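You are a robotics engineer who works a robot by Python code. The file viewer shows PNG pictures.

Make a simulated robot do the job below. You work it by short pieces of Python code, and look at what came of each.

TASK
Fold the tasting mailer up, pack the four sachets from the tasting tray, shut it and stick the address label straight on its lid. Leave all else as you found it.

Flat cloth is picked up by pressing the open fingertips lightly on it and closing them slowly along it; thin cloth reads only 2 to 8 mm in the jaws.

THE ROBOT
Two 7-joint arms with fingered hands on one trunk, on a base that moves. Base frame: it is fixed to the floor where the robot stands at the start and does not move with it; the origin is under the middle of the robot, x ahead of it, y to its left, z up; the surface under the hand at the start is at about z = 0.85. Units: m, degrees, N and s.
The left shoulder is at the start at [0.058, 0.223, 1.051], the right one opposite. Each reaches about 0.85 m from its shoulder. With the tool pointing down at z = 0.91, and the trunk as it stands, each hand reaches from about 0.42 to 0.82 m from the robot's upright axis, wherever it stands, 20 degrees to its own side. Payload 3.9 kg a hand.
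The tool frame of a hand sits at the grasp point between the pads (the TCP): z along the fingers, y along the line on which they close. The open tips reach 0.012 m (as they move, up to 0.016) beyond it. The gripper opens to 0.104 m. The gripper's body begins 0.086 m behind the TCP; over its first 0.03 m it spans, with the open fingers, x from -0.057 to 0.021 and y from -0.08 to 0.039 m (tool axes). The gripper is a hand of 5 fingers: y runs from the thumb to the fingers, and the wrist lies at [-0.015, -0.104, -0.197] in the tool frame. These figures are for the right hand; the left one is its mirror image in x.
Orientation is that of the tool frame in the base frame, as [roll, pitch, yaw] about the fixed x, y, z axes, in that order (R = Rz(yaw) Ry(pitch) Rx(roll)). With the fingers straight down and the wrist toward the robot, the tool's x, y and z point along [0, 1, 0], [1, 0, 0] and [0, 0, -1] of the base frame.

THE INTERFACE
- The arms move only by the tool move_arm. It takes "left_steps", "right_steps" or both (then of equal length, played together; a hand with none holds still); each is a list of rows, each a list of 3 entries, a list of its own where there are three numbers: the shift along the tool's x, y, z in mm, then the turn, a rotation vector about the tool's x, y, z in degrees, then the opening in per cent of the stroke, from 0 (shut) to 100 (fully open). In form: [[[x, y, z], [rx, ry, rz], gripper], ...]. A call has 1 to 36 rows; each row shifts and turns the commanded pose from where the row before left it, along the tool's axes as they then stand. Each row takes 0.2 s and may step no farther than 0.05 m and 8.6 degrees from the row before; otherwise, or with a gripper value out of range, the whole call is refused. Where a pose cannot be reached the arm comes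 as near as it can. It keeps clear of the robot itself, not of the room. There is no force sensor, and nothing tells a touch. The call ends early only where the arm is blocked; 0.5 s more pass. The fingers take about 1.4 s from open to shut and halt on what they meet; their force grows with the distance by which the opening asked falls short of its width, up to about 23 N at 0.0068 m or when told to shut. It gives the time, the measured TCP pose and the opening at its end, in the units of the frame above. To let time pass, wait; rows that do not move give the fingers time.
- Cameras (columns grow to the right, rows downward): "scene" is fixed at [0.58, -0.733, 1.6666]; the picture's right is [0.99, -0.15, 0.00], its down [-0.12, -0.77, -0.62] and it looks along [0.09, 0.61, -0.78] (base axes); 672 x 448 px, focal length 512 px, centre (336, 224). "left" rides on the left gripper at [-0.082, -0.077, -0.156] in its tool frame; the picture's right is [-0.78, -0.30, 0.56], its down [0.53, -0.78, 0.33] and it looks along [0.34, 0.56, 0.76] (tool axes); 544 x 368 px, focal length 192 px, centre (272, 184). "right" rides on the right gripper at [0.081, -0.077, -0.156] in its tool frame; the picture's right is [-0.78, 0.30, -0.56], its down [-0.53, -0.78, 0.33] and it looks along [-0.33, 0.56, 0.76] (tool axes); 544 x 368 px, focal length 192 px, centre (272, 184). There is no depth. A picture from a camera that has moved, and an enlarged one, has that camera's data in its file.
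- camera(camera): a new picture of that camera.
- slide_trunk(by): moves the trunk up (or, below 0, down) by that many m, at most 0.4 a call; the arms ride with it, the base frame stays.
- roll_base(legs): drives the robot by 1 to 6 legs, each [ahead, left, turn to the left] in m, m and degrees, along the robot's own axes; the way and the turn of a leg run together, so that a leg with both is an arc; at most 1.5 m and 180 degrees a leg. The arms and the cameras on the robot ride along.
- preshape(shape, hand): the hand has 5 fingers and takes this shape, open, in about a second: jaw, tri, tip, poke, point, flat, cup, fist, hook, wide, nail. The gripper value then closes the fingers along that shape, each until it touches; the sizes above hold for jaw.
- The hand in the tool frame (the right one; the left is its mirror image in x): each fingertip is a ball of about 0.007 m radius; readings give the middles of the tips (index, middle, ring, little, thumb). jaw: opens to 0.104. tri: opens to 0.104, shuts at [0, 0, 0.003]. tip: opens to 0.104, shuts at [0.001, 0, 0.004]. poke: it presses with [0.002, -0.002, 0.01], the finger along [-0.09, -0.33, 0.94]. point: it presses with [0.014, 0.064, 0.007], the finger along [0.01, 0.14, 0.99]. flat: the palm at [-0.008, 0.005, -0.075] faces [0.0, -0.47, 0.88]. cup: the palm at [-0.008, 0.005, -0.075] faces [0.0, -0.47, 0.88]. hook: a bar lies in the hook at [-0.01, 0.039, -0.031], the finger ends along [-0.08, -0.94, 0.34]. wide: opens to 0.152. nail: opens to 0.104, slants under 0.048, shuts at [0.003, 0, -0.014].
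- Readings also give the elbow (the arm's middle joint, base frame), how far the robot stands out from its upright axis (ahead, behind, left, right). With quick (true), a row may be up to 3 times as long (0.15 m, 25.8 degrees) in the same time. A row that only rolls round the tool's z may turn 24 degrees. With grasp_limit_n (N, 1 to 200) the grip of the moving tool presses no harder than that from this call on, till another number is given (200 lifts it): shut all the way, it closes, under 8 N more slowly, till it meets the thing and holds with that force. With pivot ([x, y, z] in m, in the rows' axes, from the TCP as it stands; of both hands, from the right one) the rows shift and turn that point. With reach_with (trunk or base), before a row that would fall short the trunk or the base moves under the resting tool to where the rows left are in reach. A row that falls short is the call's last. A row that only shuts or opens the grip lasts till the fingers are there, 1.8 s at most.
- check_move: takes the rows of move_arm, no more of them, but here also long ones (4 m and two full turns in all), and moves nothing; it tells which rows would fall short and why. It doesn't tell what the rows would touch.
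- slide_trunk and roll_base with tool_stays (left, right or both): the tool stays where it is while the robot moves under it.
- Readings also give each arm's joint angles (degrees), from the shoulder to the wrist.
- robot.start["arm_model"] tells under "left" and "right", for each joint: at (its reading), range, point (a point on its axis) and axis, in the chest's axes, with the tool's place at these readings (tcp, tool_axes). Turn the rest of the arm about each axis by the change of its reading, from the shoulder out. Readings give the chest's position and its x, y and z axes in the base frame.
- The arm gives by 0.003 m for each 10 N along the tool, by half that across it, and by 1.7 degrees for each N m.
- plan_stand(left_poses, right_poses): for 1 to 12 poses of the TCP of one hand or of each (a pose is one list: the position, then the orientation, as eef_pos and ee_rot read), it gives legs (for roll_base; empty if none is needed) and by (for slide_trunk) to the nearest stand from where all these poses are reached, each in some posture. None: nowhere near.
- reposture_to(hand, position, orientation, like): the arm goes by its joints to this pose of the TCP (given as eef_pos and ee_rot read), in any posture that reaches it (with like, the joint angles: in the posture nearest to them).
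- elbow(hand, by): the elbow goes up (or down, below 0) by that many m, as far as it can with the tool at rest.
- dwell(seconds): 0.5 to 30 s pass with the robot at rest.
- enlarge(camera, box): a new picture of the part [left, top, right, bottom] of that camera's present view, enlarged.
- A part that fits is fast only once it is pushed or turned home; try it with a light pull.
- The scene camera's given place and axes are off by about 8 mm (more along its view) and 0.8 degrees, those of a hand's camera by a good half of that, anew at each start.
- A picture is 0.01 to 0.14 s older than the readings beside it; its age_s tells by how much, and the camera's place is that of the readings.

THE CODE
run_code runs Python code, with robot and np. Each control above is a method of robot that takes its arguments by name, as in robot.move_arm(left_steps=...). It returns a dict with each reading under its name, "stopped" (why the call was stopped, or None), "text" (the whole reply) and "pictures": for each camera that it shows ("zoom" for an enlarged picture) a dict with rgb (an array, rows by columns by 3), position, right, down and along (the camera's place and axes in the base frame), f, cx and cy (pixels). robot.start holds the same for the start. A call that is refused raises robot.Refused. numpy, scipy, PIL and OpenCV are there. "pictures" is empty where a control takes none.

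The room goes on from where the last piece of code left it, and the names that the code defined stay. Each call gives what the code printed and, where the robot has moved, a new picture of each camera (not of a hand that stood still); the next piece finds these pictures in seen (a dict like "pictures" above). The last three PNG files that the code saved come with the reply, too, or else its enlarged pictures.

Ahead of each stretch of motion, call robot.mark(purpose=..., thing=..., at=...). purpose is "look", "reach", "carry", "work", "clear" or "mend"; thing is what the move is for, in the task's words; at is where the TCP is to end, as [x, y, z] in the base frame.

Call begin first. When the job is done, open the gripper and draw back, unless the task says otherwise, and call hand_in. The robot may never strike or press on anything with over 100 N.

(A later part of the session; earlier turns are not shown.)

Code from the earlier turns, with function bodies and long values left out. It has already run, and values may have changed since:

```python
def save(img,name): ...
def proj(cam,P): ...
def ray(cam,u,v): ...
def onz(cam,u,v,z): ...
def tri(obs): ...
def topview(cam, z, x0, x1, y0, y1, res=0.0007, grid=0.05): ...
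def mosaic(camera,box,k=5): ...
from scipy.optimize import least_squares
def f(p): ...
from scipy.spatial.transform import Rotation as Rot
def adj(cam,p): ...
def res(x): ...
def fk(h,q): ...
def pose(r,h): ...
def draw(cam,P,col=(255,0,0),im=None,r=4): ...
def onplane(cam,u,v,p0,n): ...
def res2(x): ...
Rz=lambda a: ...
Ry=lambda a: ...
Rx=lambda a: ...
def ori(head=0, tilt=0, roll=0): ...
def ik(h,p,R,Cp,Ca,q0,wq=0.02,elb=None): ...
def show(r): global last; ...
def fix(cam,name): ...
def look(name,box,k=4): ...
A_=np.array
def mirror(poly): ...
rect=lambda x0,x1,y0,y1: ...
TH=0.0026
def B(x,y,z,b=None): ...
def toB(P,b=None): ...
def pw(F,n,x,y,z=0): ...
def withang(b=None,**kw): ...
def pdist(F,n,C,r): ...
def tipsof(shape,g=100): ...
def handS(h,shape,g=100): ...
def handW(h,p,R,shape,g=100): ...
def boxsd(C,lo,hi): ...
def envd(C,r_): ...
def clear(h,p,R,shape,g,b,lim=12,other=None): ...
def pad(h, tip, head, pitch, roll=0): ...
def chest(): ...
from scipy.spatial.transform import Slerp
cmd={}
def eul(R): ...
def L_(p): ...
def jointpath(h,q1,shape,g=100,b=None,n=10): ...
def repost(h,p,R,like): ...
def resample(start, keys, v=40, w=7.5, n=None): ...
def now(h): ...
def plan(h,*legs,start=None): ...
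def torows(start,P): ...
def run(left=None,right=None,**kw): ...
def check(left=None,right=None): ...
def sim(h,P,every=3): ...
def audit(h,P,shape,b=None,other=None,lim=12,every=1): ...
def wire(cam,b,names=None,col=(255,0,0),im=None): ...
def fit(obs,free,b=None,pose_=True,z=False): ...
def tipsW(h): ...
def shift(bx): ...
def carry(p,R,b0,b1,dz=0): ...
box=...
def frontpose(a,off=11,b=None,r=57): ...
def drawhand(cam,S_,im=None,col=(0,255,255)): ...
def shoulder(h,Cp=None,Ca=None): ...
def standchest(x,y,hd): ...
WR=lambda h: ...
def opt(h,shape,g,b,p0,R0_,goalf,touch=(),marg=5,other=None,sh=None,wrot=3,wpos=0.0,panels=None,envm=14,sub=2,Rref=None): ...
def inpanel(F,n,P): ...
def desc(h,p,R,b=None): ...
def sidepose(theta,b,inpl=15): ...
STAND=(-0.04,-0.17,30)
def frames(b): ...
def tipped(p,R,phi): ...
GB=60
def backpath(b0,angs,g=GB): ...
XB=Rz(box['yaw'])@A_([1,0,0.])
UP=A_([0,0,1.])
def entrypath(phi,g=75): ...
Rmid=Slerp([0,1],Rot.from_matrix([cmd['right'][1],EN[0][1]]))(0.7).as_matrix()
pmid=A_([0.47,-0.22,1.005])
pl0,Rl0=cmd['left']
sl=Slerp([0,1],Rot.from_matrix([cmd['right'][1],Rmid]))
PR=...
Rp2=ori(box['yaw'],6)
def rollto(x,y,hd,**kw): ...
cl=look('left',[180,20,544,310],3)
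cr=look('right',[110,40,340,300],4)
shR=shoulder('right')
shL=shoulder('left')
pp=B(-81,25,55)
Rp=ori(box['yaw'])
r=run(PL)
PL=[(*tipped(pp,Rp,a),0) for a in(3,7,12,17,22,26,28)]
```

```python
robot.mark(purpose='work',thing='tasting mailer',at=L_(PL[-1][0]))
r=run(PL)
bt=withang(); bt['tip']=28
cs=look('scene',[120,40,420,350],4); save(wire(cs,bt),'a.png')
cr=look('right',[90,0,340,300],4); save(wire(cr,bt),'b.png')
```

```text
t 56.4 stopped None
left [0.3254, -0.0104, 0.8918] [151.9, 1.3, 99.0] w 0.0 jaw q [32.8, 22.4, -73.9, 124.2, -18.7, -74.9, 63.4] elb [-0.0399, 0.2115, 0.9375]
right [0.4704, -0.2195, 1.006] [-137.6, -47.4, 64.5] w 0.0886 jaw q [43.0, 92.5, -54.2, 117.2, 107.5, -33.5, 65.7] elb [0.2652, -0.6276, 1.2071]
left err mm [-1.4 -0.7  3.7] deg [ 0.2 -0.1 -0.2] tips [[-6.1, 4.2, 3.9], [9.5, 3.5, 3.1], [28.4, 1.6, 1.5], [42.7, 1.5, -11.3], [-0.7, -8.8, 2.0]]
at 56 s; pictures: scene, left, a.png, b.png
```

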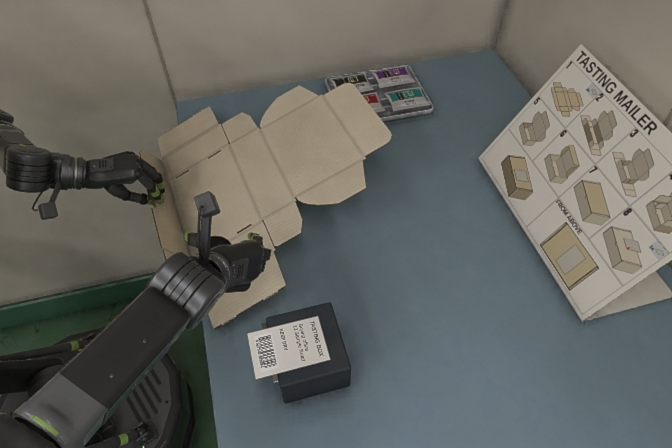

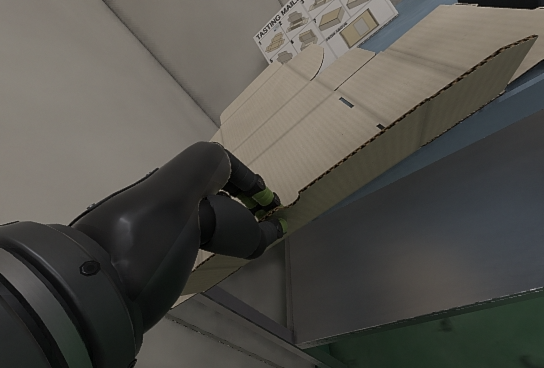

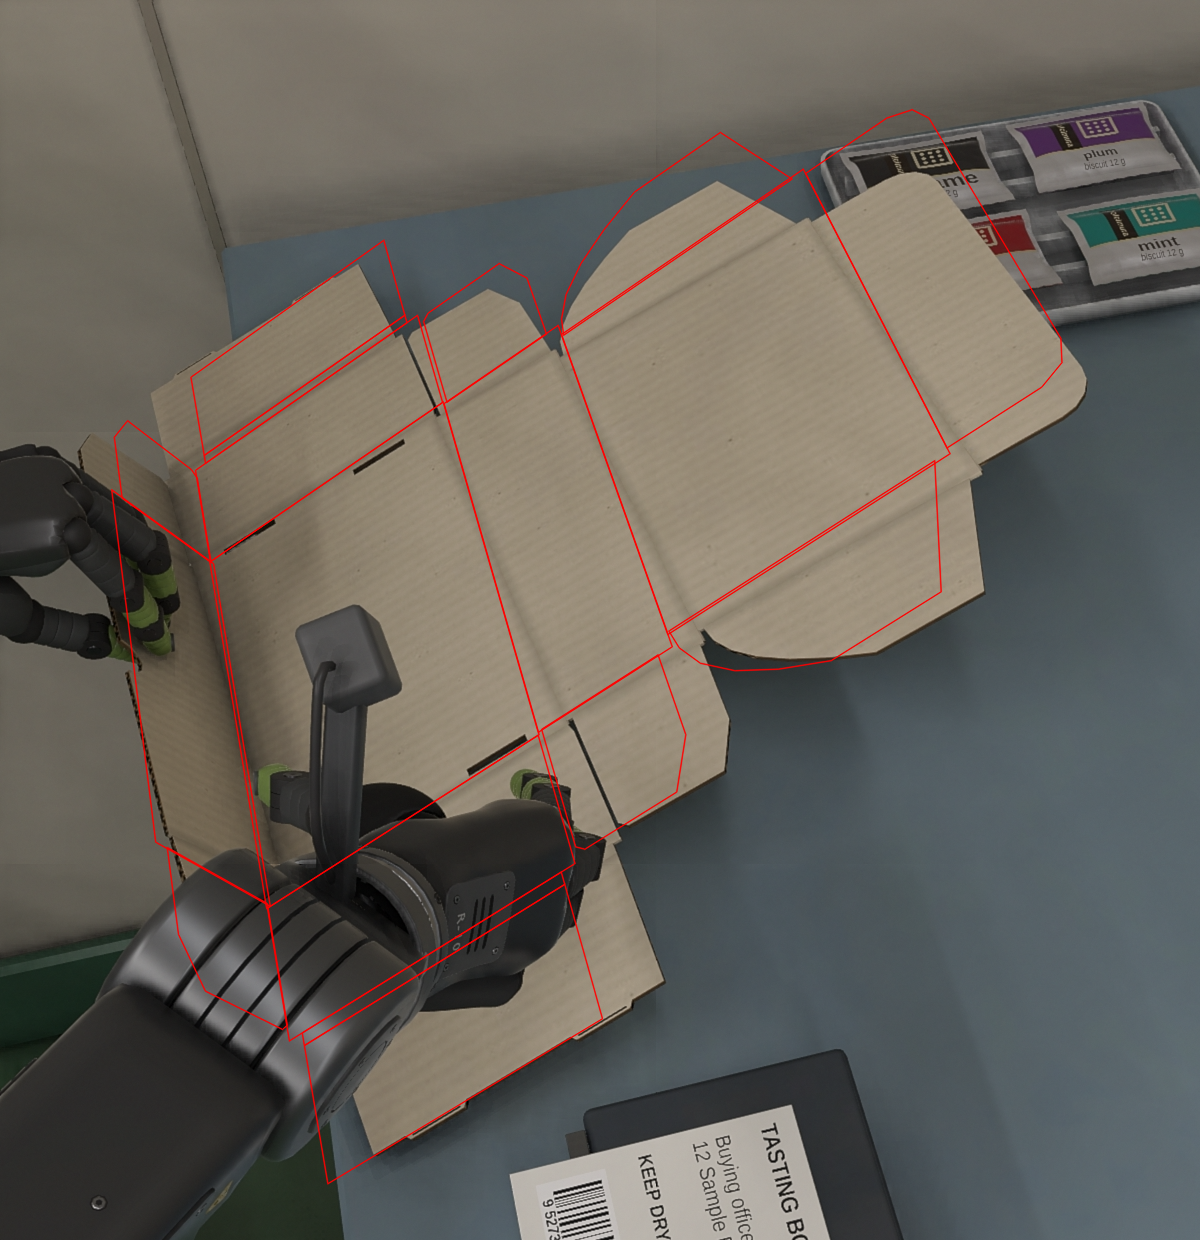

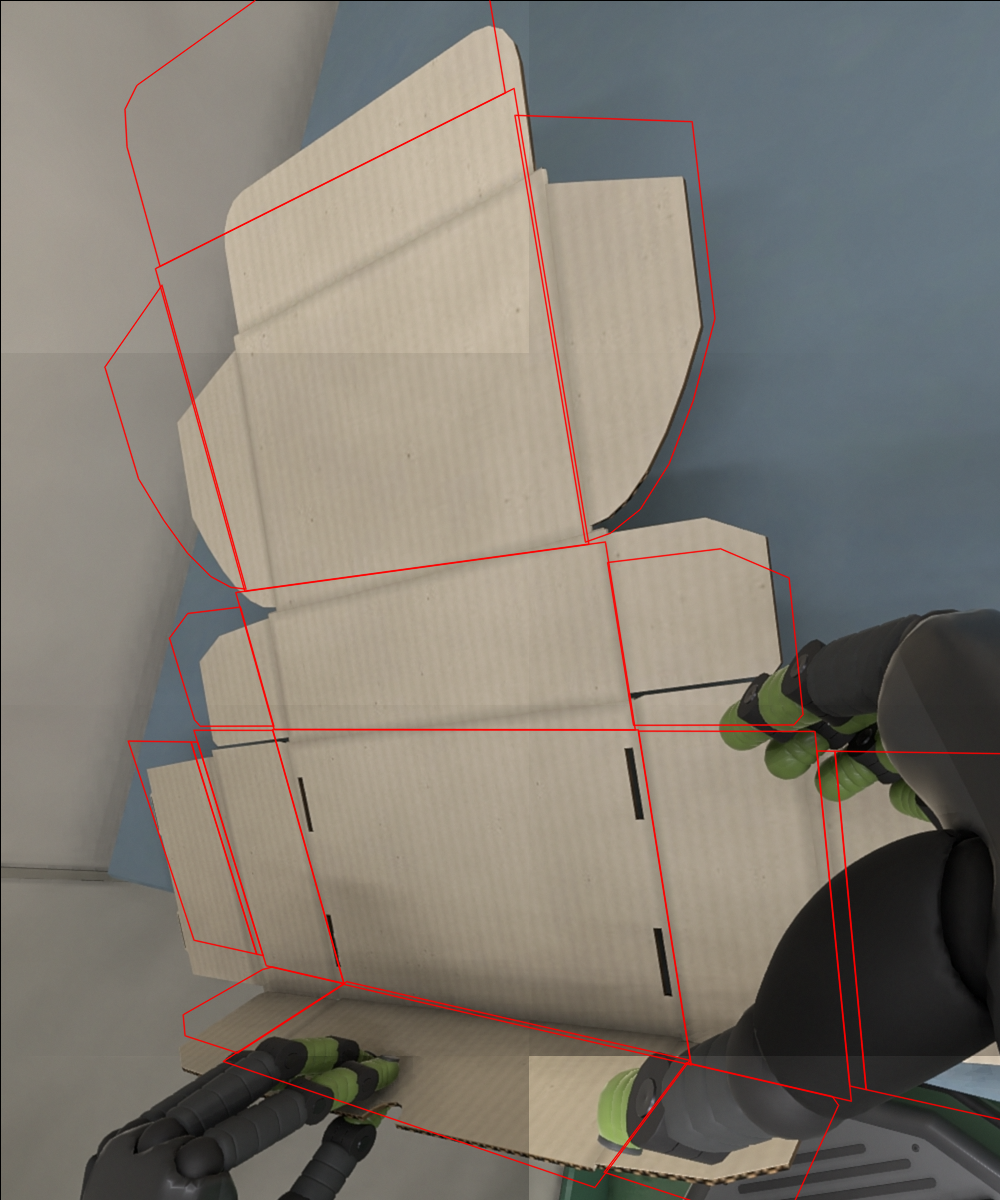

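```python
def withang(b=None,**kw):
    b=b or box; c=dict(b); c['a']=dict(b['a'])
    for k,v in kw.items():
        if k in('tilt','tip'): c[k]=v
        else: c['a'][k]=v
    return c
def fit(obs,free,b=None,pose_=True,z=False):
    b=b or box
    def mk(x):
        c=withang(b,**dict(zip(free,x[4:])))
        if pose_: c['c']=b['c']+[x[0],x[1],x[3] if z else 0]; c['yaw']=b['yaw']+x[2]
        return c
    def f(x):
        F=frames(mk(x)); r=[]
        for cam,n,P,uv in obs: r+=list(proj(cam,pw(F,n,P[0],P[1],P[2] if len(P)>2 else TH*500))[0]-uv)
        return np.r_[r,x[:4]*1e-3]
    x0=np.r_[0,0,0,0,[b.get(k,0) if k in('tilt','tip') else b['a'].get(k,0) for k in free]]
    s=least_squares(f,x0,x_scale=np.r_[.01,.01,1,.01,np.ones(len(free))]); c=mk(s.x)
    print('c',c['c'].round(4),'yaw %.1f'%c['yaw'],{k:round(float(v),1) for k,v in c['a'].items()},'tip',c.get('tip'),'res',s.fun[:-4].round(0)); return c
obs=[(cs,'base',(42,-117.3),(497,755)),(cs,'base',(42,117.3),(379,457)),(cs,'base',(-42,117.3),(250,536)),(cs,'lid',(310.5,-113),(982,472)),(cs,'lid',(310.5,113),(810,219)),(cs,'wR',(280,-179),(983,591)),(cs,'iR',(73,-279.5),(664,981)),(cs,'iR',(-73,-279.5),(373,1152)),(cs,'iL',(73,279.5),(358,264)),(cs,'iL',(-73,279.5),(152,394)),(cs,'front',(-155,-10,0),(128,673)),(cs,'eBR',(136.5,-196),(727,770)),
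(cr,'base',(42,-117.3),(634,783)),(cr,'base',(-42,-117.3),(662,962)),(cr,'base',(42,117.3),(306,804)),(cr,'lid',(310.5,-113),(546,169)),(cr,'lid',(310.5,113),(235,337)),(cr,'wR',(280,-179),(684,177)),(cr,'front',(-155,-10,0),(397,1127)),(cr,'eBR',(136.5,-196),(766,535))]
bt=fit(obs,['tip','back','lid','front','sL','sR'],bt,z=True)
```

```text
c [ 0.4332 -0.0113  0.8522] yaw 14.5 {'front': 80.1, 'back': -1.6, 'lid': -2.2, 'sL': -0.0, 'sR': 0.7} tip 20.943106906940734 res [ 2.  0.  1. -0.  1.  1.  3. -1.  0. -2.  5.  0. -1. -1.  1.  2.  1. -0.  1. -1. -0. -1. -1. -0.  1.  2.  2.  2.  0.  2. -2.  0.  1.  2. -0.  0. -0.
  1. -1.  2.]
at 56 s; pictures: none, as the robot has not moved
```

```python
box={'c':A_([0.4332,-0.0113,0.8525]),'yaw':14.5,'a':{'front':89.5}}
YB=Rz(box['yaw'])@A_([0,1,0.]); XB=Rz(box['yaw'])@A_([1,0,0.])
BK=backpath(box,[38,48,60,72,84,96,108,118,126,133])
pe,Re,_=BK[38]; pe=pe-YB*0.004
def entrypath(b,g=75):
    out=[]; R=Re.copy()
    for y in(-108,-135,-160,-185,-214):
        def goalf(F,T,p,R):
            q=inpanel(F,'back',T[1]); return [(q[1]-y)*1.0,(q[0]-178)*0.3,(q[2]+26)*0.2]
        F=frames(b); p=pw(F,'back',178,y,-26)-R@tipsof('jaw',g)[1]/1000
        p,R,c=opt('right','jaw',g,b,p,R,goalf,marg=10,sh=shR,panels=['base','back','lid','eBR','wR','sR','iR'],envm=28,wrot=12)
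        out.append((p,R,g)); print(y,'cost %.1f'%c,inpanel(F,'back',p+tipsof('jaw',g)[[0,1,4]]@R.T/1000).round().tolist(),desc('right',p,R,b),'\n     ',clear('right',p,R,'jaw',g,b,20))
    return out[::-1]
bt2=withang(bt,tip=26.5); EN=entrypath(bt2)
```

```text
38 cost 5.2 [[198.0, -101.0, -9.0], [181.0, -102.0, -10.0], [165.0, -108.0, -11.0], [151.0, -126.0, -13.0]] axis head 77 pitch 25 z [-0.2   0.98  0.05] x [0.77 0.13 0.62] wrist [ 0.629 -0.294  1.002] 
      lid:idxT -0(198,-101) | eBR:lit1 4(156,-181) | wR:palm -0(207,-190)
48 cost 1.2 [[177.0, -98.0, -8.0], [160.0, -102.0, -9.0], [145.0, -110.0, -10.0], [134.0, -129.0, -13.0]] axis head 83 pitch 26 z [-0.36  0.93 -0.01] x [0.66 0.26 0.7 ] wrist [ 0.629 -0.296  1.004] 
      back:midT 1(160,-102) | lid:idxT -1(177,-98) | eBR:lit1 2(147,-188) | wR:palm 2(199,-186)
60 cost 0.9 [[161.0, -96.0, -9.0], [144.0, -102.0, -9.0], [130.0, -111.0, -10.0], [121.0, -132.0, -14.0]] axis head 87 pitch 28 z [-0.48  0.87 -0.11] x [0.51 0.38 0.77] wrist [ 0.623 -0.295  1.009] 
      back:midT 0(144,-102) | lid:idxT 0(161,-96) | eBR:palm 4(151,-197)
72 cost 0.1 [[160.0, -96.0, -10.0], [144.0, -102.0, -9.0], [129.0, -111.0, -9.0], [121.0, -132.0, -13.0]] axis head 83 pitch 27 z [-0.46  0.87 -0.18] x [0.38 0.38 0.84] wrist [ 0.597 -0.302  1.013] 
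      back:midT 0(144,-102) | lid:idxT 1(160,-96) | eBR:palm 4(150,-197)
84 cost 0.2 [[160.0, -96.0, -10.0], [144.0, -102.0, -9.0], [129.0, -111.0, -9.0], [120.0, -132.0, -13.0]] axis head 79 pitch 25 z [-0.45  0.86 -0.26] x [0.22 0.38 0.9 ] wrist [ 0.575 -0.31   1.011] 
      back:ringT -0(129,-111) | lid:idxT 1(160,-96) | eBR:litT 4(120,-132)
96 cost 0.2 [[160.0, -96.0, -11.0], [144.0, -102.0, -9.0], [129.0, -111.0, -9.0], [120.0, -132.0, -13.0]] axis head 77 pitch 23 z [-0.42  0.85 -0.33] x [0.05 0.39 0.92] wrist [ 0.552 -0.316  1.006] 
      back:ringT -0(129,-111) | lid:idxT 2(160,-96) | eBR:litT 4(120,-132)
108 cost 0.2 [[160.0, -96.0, -11.0], [144.0, -101.0, -9.0], [130.0, -111.0, -8.0], [120.0, -131.0, -13.0]] axis head 74 pitch 21 z [-0.38  0.83 -0.41] x [-0.12  0.39  0.91] wrist [ 0.531 -0.322  0.999] 
      back:ringT -1(130,-111) | lid:idxT 2(160,-96) | eBR:litT 4(120,-131)
118 cost 0.5 [[160.0, -95.0, -10.0], [144.0, -102.0, -9.0], [130.0, -112.0, -9.0], [122.0, -132.0, -14.0]] axis head 71 pitch 21 z [-0.31  0.8  -0.52] x [-0.3   0.44  0.85] wrist [ 0.508 -0.325  0.997] 
      back:midT 0(144,-102) | lid:idxT 2(160,-95) | eBR:ringT 4(130,-112) | wR:th1 3(209,-192)
126 cost 0.8 [[160.0, -96.0, -10.0], [144.0, -102.0, -9.0], [130.0, -112.0, -10.0], [121.0, -131.0, -18.0]] axis head 76 pitch 22 z [-0.34  0.73 -0.6 ] x [-0.44  0.44  0.78] wrist [ 0.519 -0.324  0.999] 
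      back:midT 0(144,-102) | lid:idxT 1(160,-96) | eBR:ringT 5(130,-112) | wR:th1 3(205,-189)
133 cost 0.5 [[160.0, -96.0, -10.0], [144.0, -102.0, -9.0], [129.0, -111.0, -10.0], [120.0, -130.0, -19.0]] axis head 78 pitch 23 z [-0.34  0.68 -0.65] x [-0.53  0.42  0.73] wrist [ 0.521 -0.324  0.999] 
      back:midT 0(144,-102) | lid:idxT 1(160,-96) | wR:th1 4(203,-189)
-108 cost 0.0 [[194.0, -107.0, -21.0], [178.0, -108.0, -26.0], [168.0, -130.0, 62.0]] axis head 77 pitch 25 z [-0.21  0.98  0.05] x [0.77 0.13 0.62] wrist [ 0.624 -0.301  1.038] 
      lid:idxT 11(195,-107) | eBR:palm 10(156,-211) | wR:idxT 11(195,-107)
-135 cost 0.0 [[194.0, -134.0, -21.0], [178.0, -135.0, -26.0], [168.0, -157.0, 62.0]] axis head 77 pitch 25 z [-0.21  0.98  0.05] x [0.77 0.13 0.62] wrist [ 0.63  -0.327  1.04 ] 
      wR:idxT 11(195,-134)
-160 cost 0.0 [[194.0, -159.0, -21.0], [178.0, -160.0, -26.0], [168.0, -182.0, 62.0]] axis head 77 pitch 25 z [-0.21  0.98  0.05] x [0.77 0.13 0.62] wrist [ 0.636 -0.351  1.041] 
      wR:idxT 11(195,-159)
-185 cost 0.0 [[194.0, -184.0, -21.0], [178.0, -185.0, -26.0], [168.0, -207.0, 62.0]] axis head 77 pitch 25 z [-0.21  0.98  0.05] x [0.77 0.13 0.62] wrist [ 0.642 -0.375  1.043] 
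      wR:idxT 18(195,-184)
-214 cost 0.2 [[194.0, -213.0, -21.0], [178.0, -214.0, -26.0], [168.0, -234.0, 63.0]] axis head 76 pitch 26 z [-0.19  0.98  0.04] x [0.77 0.13 0.62] wrist [ 0.645 -0.402  1.048] 
      printer:palm 28
at 56 s; pictures: none, as the robot has not moved
```

```python
p0,R0e,_=EN[0]
PR=plan('right',([(p0+UP*0.075-XB*0.04-YB*0.012,R0e,80),(p0+UP*0.04-YB*0.012,R0e,75),(p0-YB*0.004,R0e,75)],26,7))
PL=[(*tipped(pp,Rp,a),0) for a in(30,32.5,34)]
audit('right',PR,'jaw',bt2,other=handW('left',*PL[-1][:2],'jaw',10),lim=18); sim('right',PR,3); check(PL,PR)
```

```text
8 printer:palm 26
0 [ 44.  88. -53. 109. 118. -39.  59.] 0.0 elb [ 0.28 -0.62  1.19] wr [ 0.48 -0.4   1.14]
3 [ 49.  75. -49.  85. 133. -57.  57.] 0.0 elb [ 0.32 -0.58  1.14] wr [ 0.57 -0.42  1.13]
6 [ 55.  61. -50.  61. 135. -69.  55.] 0.0 elb [ 0.36 -0.52  1.11] wr [ 0.64 -0.42  1.1 ]
8 [ 53.  56. -50.  54. 135. -68.  49.] 0.0 elb [ 0.36 -0.5   1.09] wr [ 0.65 -0.41  1.05]
every row is in reach
left fingertips at the last pose, as now bent (base frame): [[0.329, -0.014, 0.883], [0.325, 0.001, 0.882], [0.319, 0.019, 0.882], [0.31, 0.033, 0.893], [0.316, -0.011, 0.877]]
right fingertips at the last pose, as now bent (base frame): [[0.658, -0.171, 0.949], [0.646, -0.177, 0.937], [0.637, -0.185, 0.927], [0.632, -0.205, 0.918], [0.598, -0.205, 1.026]]
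at 56 s; pictures: scene
```

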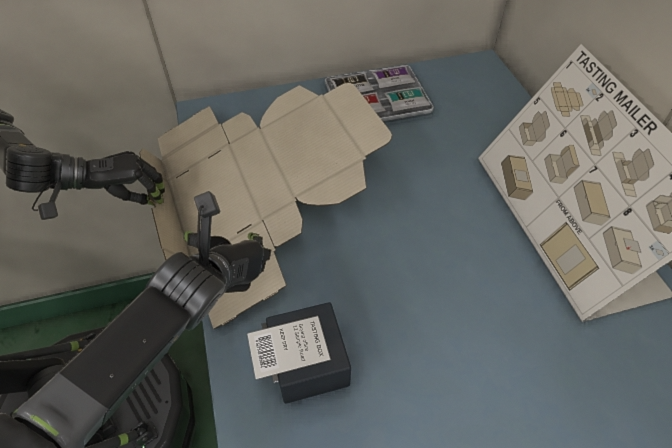

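```python
robot.mark(purpose='reach',thing='tasting mailer back wall',at=L_(pe))
r=run(PL,PR)
cs=look('scene',[120,40,420,400],3); save(wire(cs,bt2),'a.png')
cr=look('right',[0,0,400,368],3); save(wire(cr,bt2),'b.png')
```

```text
t 59.3 stopped None
left [0.3214, -0.0108, 0.8861] [145.8, 1.9, 98.6] w 0.0 jaw q [29.2, 24.4, -75.7, 123.6, -29.1, -69.3, 68.0] elb [-0.062, 0.2119, 0.9349]
right [0.6284, -0.1908, 0.9847] [-87.4, -38.5, 23.9] w 0.0776 jaw q [51.4, 57.1, -48.1, 56.8, 133.1, -67.6, 50.9] elb [0.36, -0.5037, 1.0843]
left err mm [-1.7 -0.7  3.6] deg [-0.1 -0.3 -0.4] tips [[-6.1, 4.2, 3.9], [10.9, 3.3, 3.6], [27.9, 1.2, -0.2], [42.7, 1.5, -11.3], [0.1, -9.1, 1.9]]
right err mm [-0.5  2.2  1.2] deg [-0.1 -0.  -0.2] tips [[5.5, 46.5, 4.0], [-11.0, 45.5, 4.1], [-26.8, 47.0, 0.1], [-41.7, 44.9, -12.9], [-0.5, -46.6, 3.2]]
at 59 s; pictures: scene, right, left, a.png, b.png
```

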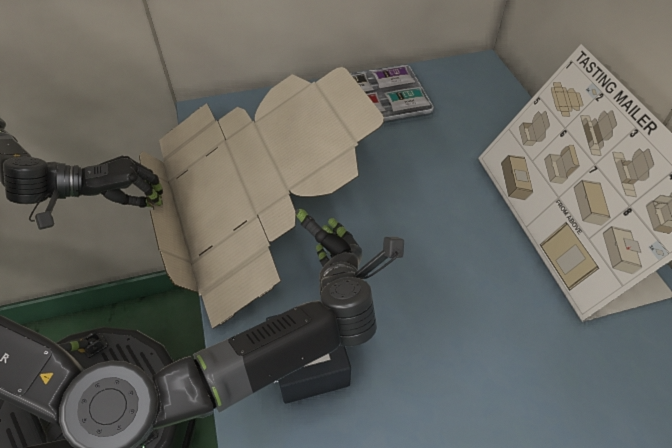

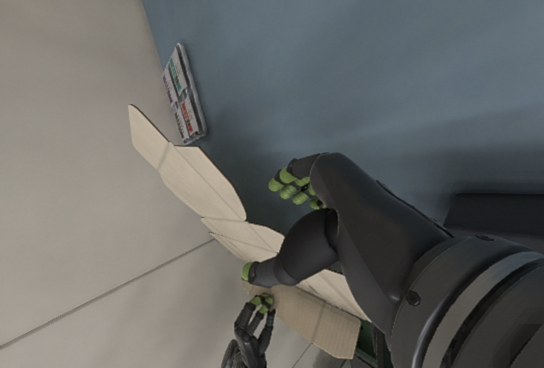

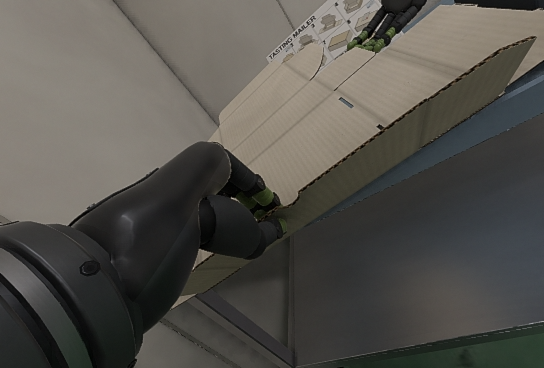

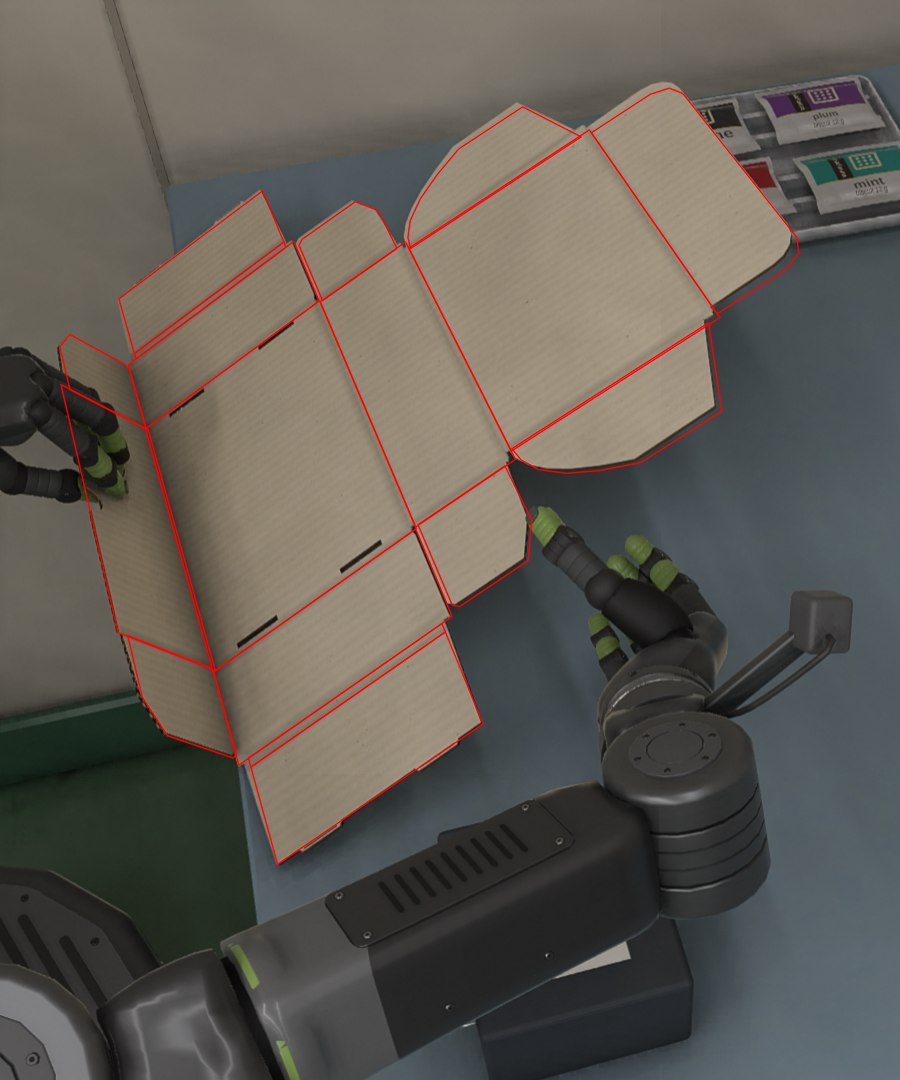

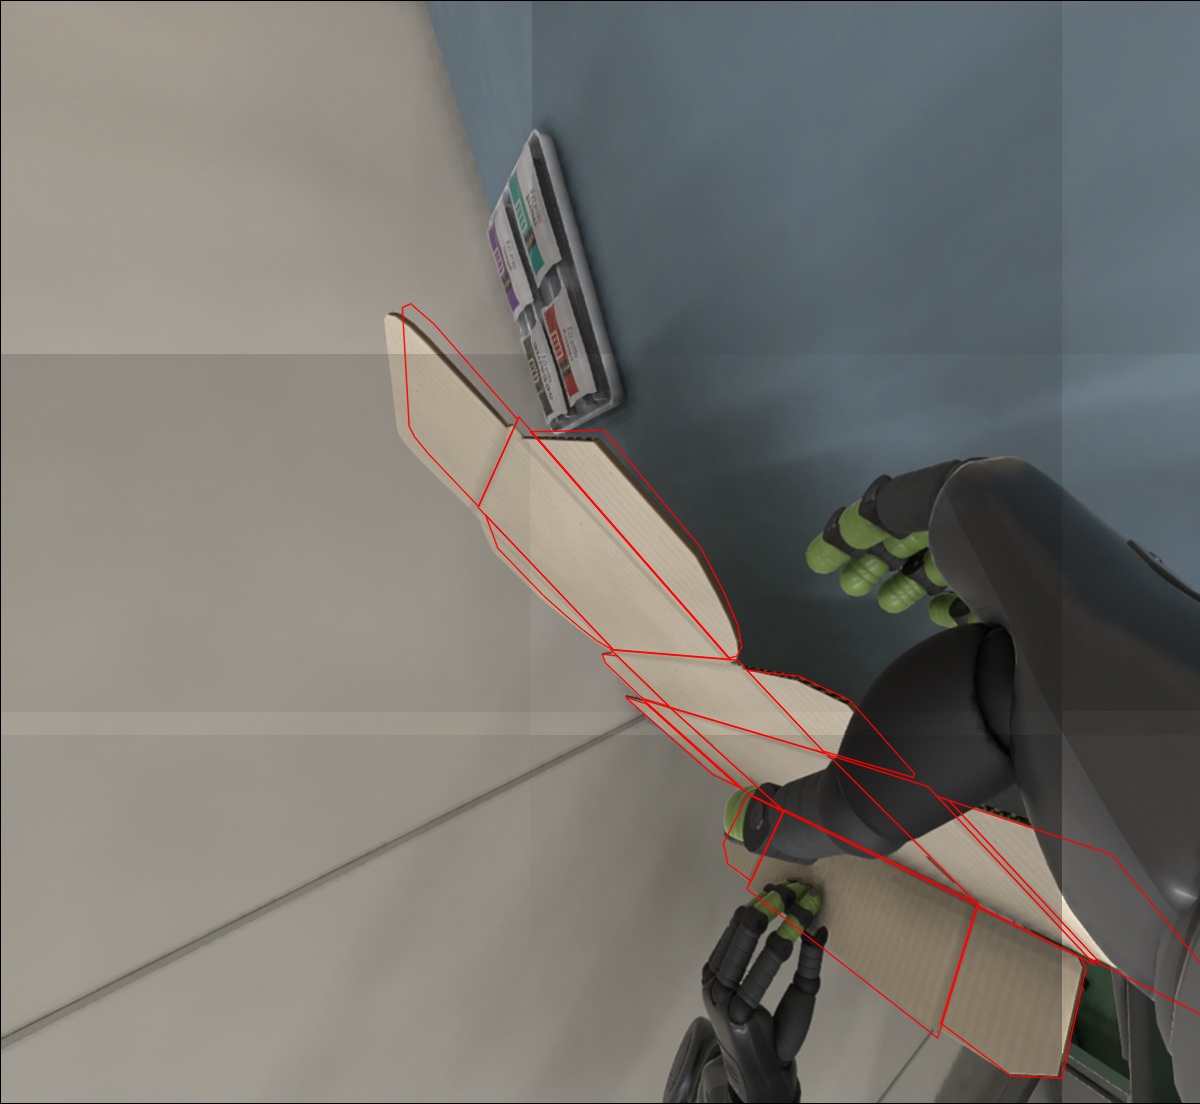

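```python
PR=plan('right',([e for e in EN[1:]],22,7),([(pe+UP*0.004,Re,GB)],11))
n=len(PR); print(n)
PL=[now('left')]*(n-2)+[(*tipped(pp,Rp,a),0) for a in(31,27,23,20,18)]
r=run(PL,PR)
b=withang(bt,tip=18,front=88,back=0,lid=-1.5)
cs=look('scene',[120,40,420,400],3); save(wire(cs,b),'a.png')
cl=look('left',[180,0,544,280],3); save(wire(cl,b),'b.png')
```

```text
8
t 62.0 stopped None
left [0.3345, -0.0072, 0.896] [161.9, 1.3, 99.0] w 0.0 jaw q [38.1, 18.7, -69.5, 122.3, -2.6, -82.5, 57.7] elb [-0.0025, 0.2107, 0.9536]
right [0.6086, -0.0832, 0.9449] [-86.3, -38.3, 23.9] w 0.0622 jaw q [52.4, 47.0, -53.8, 58.4, 130.2, -56.3, 53.5] elb [0.3717, -0.455, 1.061]
left err mm [ 0.3  1.7 -0.3] deg [-0.3 -0.2 -0.4] tips [[-6.1, 4.2, 3.9], [10.8, 3.9, 3.0], [27.1, 1.9, 0.6], [42.7, 1.5, -11.3], [0.5, -7.9, 1.7]]
right err mm [-1.2  0.6  0.5] deg [-0.1  0.2 -0. ] tips [[6.8, 38.6, 4.9], [-10.9, 37.9, 4.5], [-26.9, 38.9, -0.5], [-43.6, 40.8, -12.4], [0.4, -39.0, 2.7]]
at 62 s; pictures: scene, right, left, a.png, b.png
```

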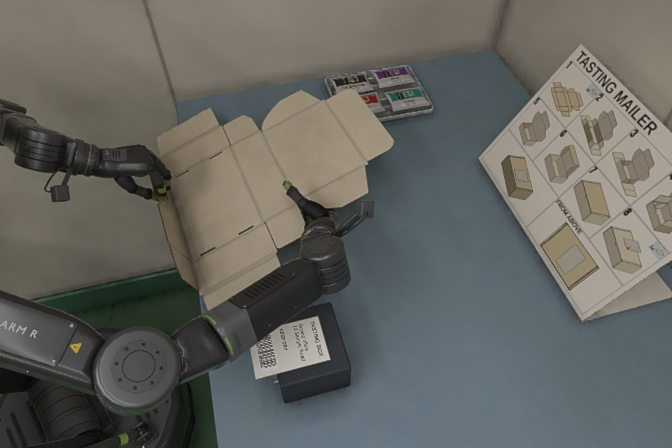

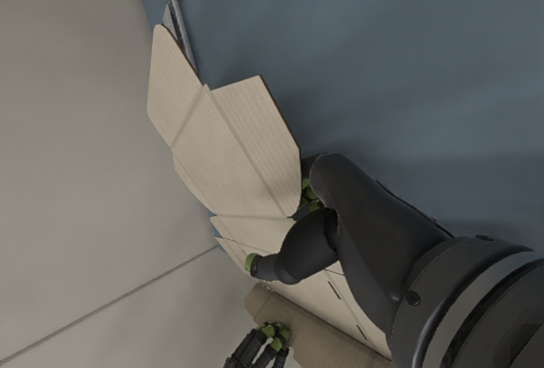

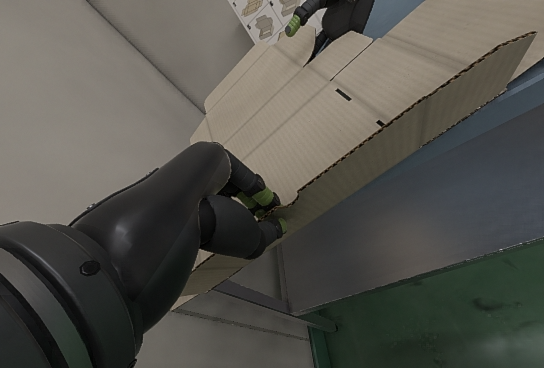

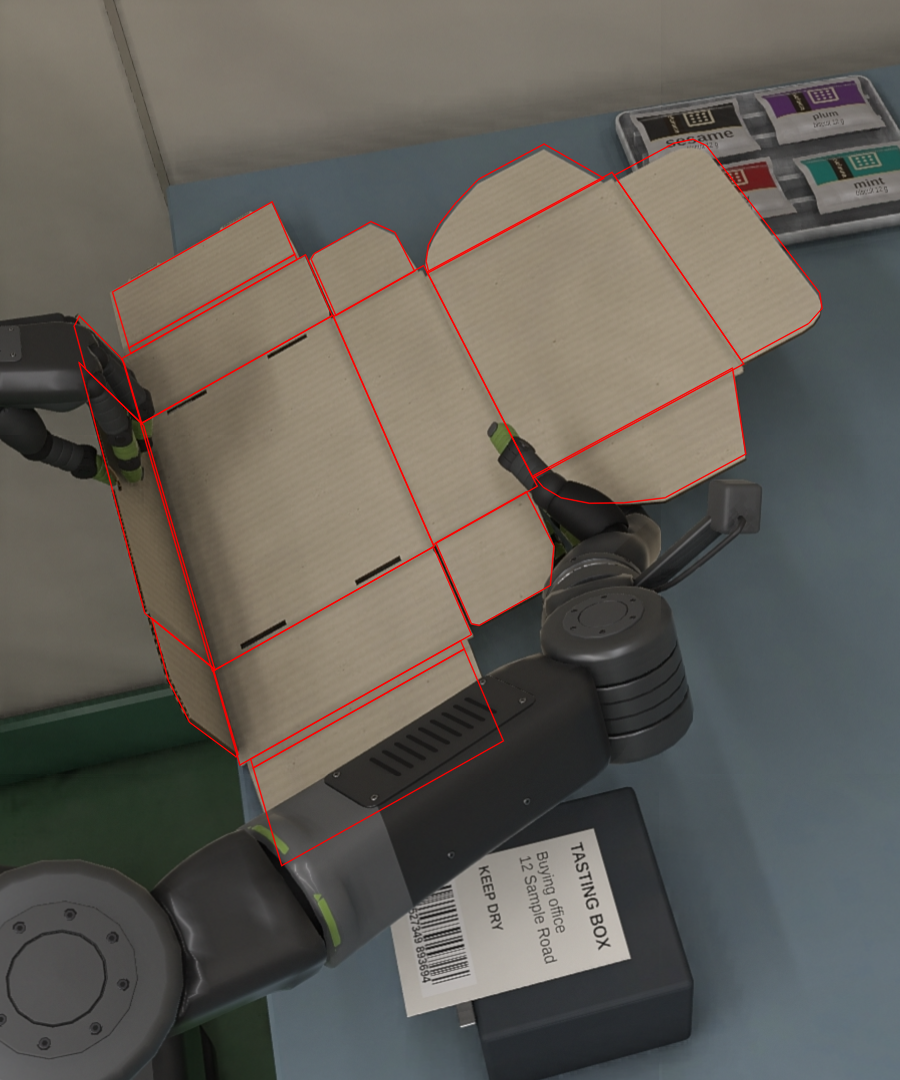

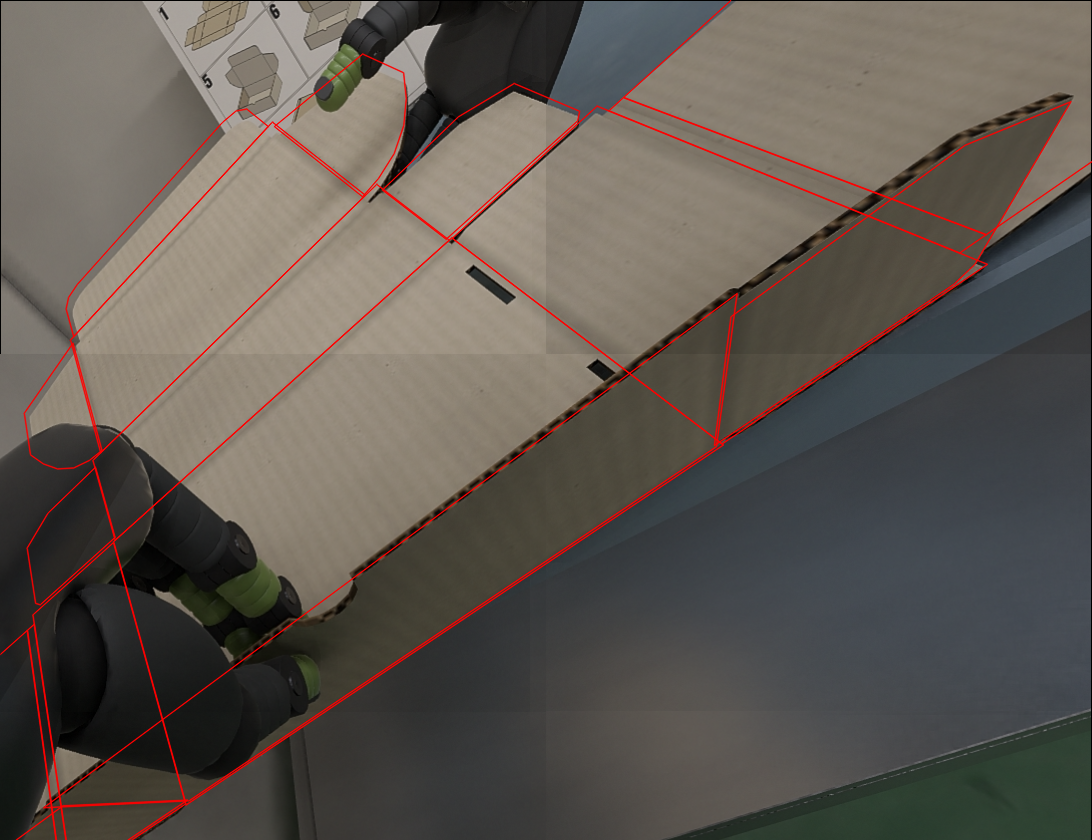

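```python
b=withang(bt,tip=17.3,front=89.5,back=0,lid=-1.5)
p1,R1=cmd['left']; Rh=ori(box['yaw']-10,13); ph=B(-18,0,11)
PL=[(p1,R1,25)]+plan('left',([(p1-R1[:,2]*0.04,R1,25),(ph+UP*0.085-XB*0.045,Rh,15),(ph+UP*0.06-XB*0.005,Rh,0)],20,6),([(ph+UP*0.02,Rh,0)],12),start=(p1,R1,25))
audit('left',PL,'jaw',b,lim=10,other=handW('right',*cmd['right'],'jaw',GB))
PL2=plan('left',([(ph-UP*0.0075,Rh,0)],4.5),start=PL[-1]); sim('left',PL+PL2,4)
robot.mark(purpose='work',thing='tasting mailer back wall',at=L_(PL2[-1][0]))
r=run(PL+PL2)
b=withang(back=40)
cs=look('scene',[120,40,420,400],3); save(wire(cs,b),'a.png')
cl=look('left',[180,0,544,368],3); save(wire(cl,b),'b.png')
```

```text
0 front:thT 5(-137,26)
1 front:thT 5(-154,26)
12 base:midT 8(-4,8)
0 [ 38.  18. -70. 122.  -3. -83.  58.] 0.0 elb [-0.    0.21  0.95] wr [ 0.17 -0.02  1.05]
4 [ 45.  13. -66. 121.   7. -89.  53.] 0.0 elb [0.04 0.2  0.97] wr [ 0.2  -0.02  1.11]
8 [ 48.   9. -64. 106.  12. -80.  48.] 0.0 elb [0.06 0.19 0.98] wr [ 0.26 -0.01  1.09]
12 [ 45.  10. -66. 102.   9. -74.  49.] 0.0 elb [0.05 0.18 0.97] wr [ 0.27 -0.01  1.05]
16 [ 44.  10. -67. 100.   7. -72.  49.] 0.0 elb [0.05 0.18 0.97] wr [ 0.27 -0.01  1.04]
19 [ 43.  10. -68.  99.   6. -70.  50.] 0.0 elb [0.04 0.18 0.96] wr [ 0.27 -0.01  1.02]
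t 67.6 stopped None
left [0.4182, -0.0158, 0.8681] [165.9, 0.3, 94.5] w 0.0 jaw q [43.6, 10.1, -67.0, 100.6, 6.7, -70.8, 49.4] elb [0.0455, 0.1825, 0.9646]
right [0.6083, -0.0837, 0.9447] [-86.5, -38.1, 23.9] w 0.0631 jaw q [52.5, 47.0, -53.9, 58.3, 130.1, -56.4, 53.7] elb [0.3717, -0.455, 1.061]
left err mm [ 2.4  0.  12.1] deg [-0.2 -1.1  0. ] tips [[-8.4, 2.5, 4.2], [10.8, 3.9, 3.0], [27.2, 3.6, -0.2], [42.5, 4.7, -11.7], [0.2, 3.0, 0.0]]
at 68 s; pictures: scene, left, a.png, b.png
```

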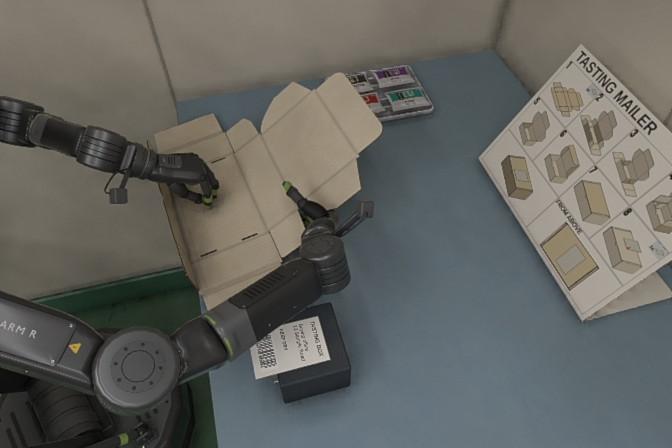

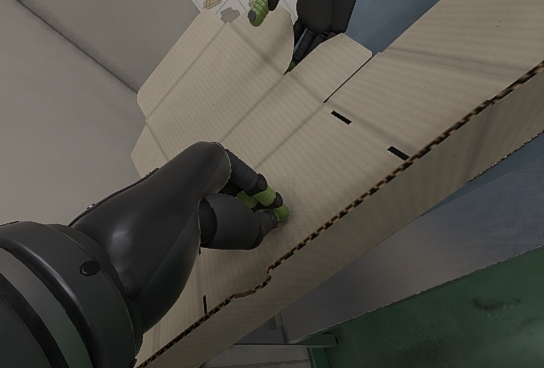

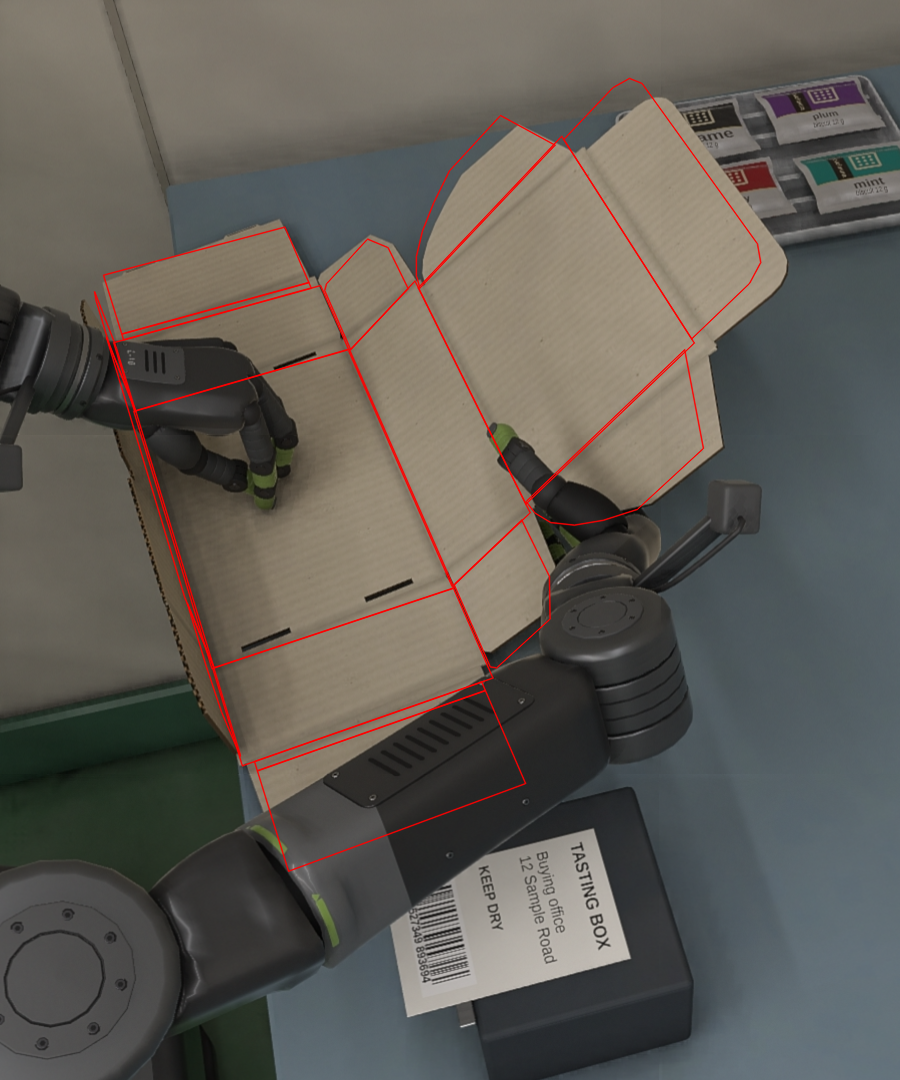

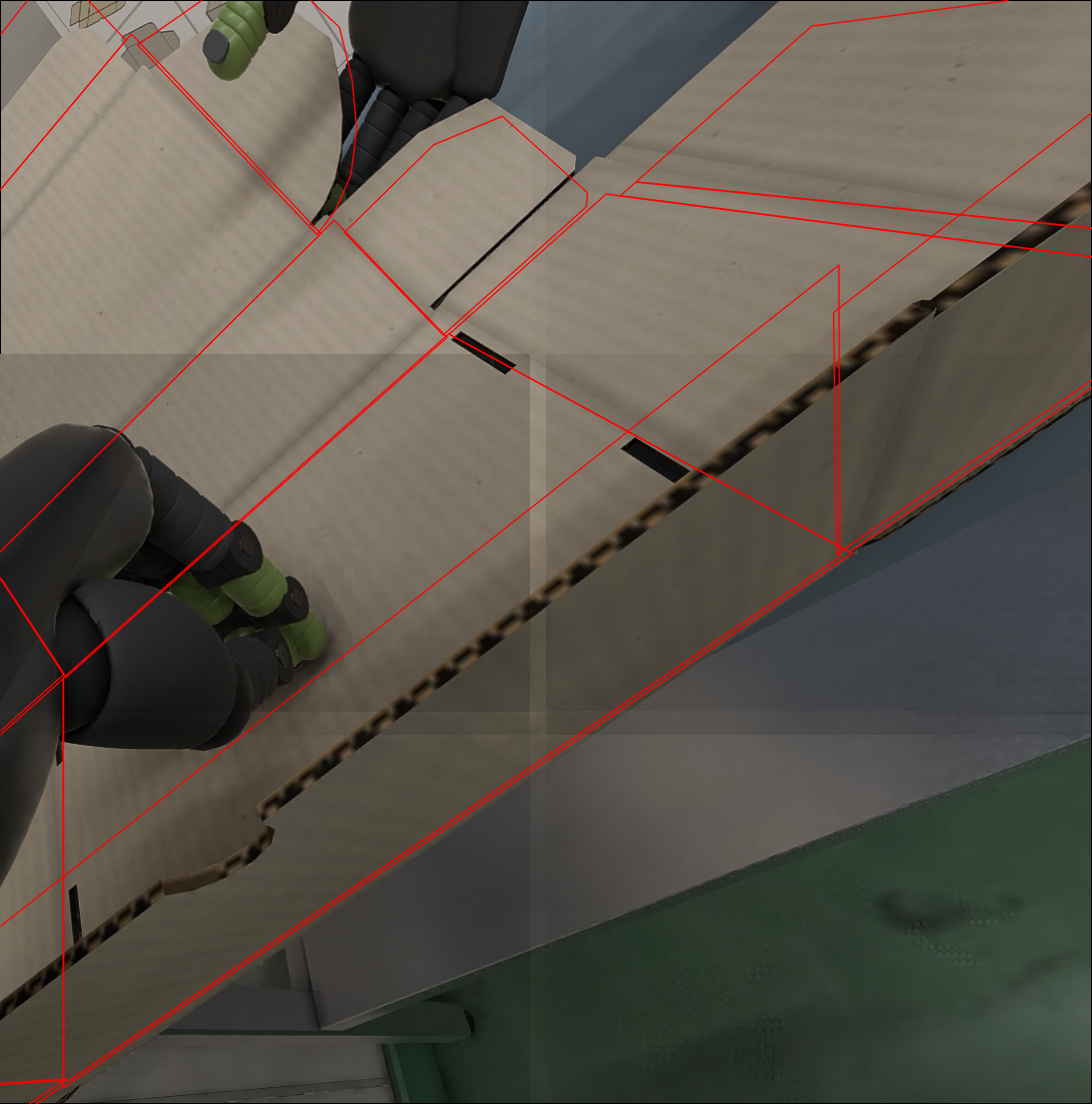

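```python
obs=[(cs,'base',(42,-117.3),(388,590)),(cs,'base',(-42,-117.3),(266,640)),(cs,'base',(42,117.3),(295,361)),(cs,'lid',(310.5,-113),(717,349)),(cs,'lid',(310.5,113),(584,149)),(cs,'wR',(280,-179),(722,446)),(cs,'iL',(73,279.5),(280,221)),(cs,'front',(-155,-10,0),(134,497)),
(cl,'base',(42,-117.3),(484,353)),(cl,'base',(81,-122),(433,306)),(cl,'front',(-155,-10,0),(262,812)),(cl,'front',(-155,-121,0),(925,305)),(cl,'eBR',(136.5,-196),(486,99)),(cl,'sR',(80.5,-200),(597,157))]
b=fit(obs,['tip','back','lid','front','sR','sL'],withang(back=30,tip=4),z=False)
print(clear('left',*pose(last,'left'),'jaw',0,b,10)); print(clear('right',*pose(last,'right'),'jaw',GB,b,10))
```

```text
c [ 0.4311 -0.0129  0.8525] yaw 15.0 {'front': 90.5, 'back': 20.5, 'lid': 6.0, 'sR': -1.7, 'sL': -0.9} tip 6.504970732686525 res [  1.   1.   0.   2.  -2.   1.   1.  -2.  -1.  -2.   4.   1.  -3.   1.  -2. -18.  -1.  -3.   1.  -1.  -4.   4.   0.  -4.   1.   0.   3.  -1.]
base:idxT 1(-11,-7) | table:idxT 8
back:ringT -1(161,-112) | lid:idxT -7(193,-106) | eBR:lit1 -0(150,-190) | wR:idxT -5(194,-113)
at 68 s; pictures: none, as the robot has not moved
```

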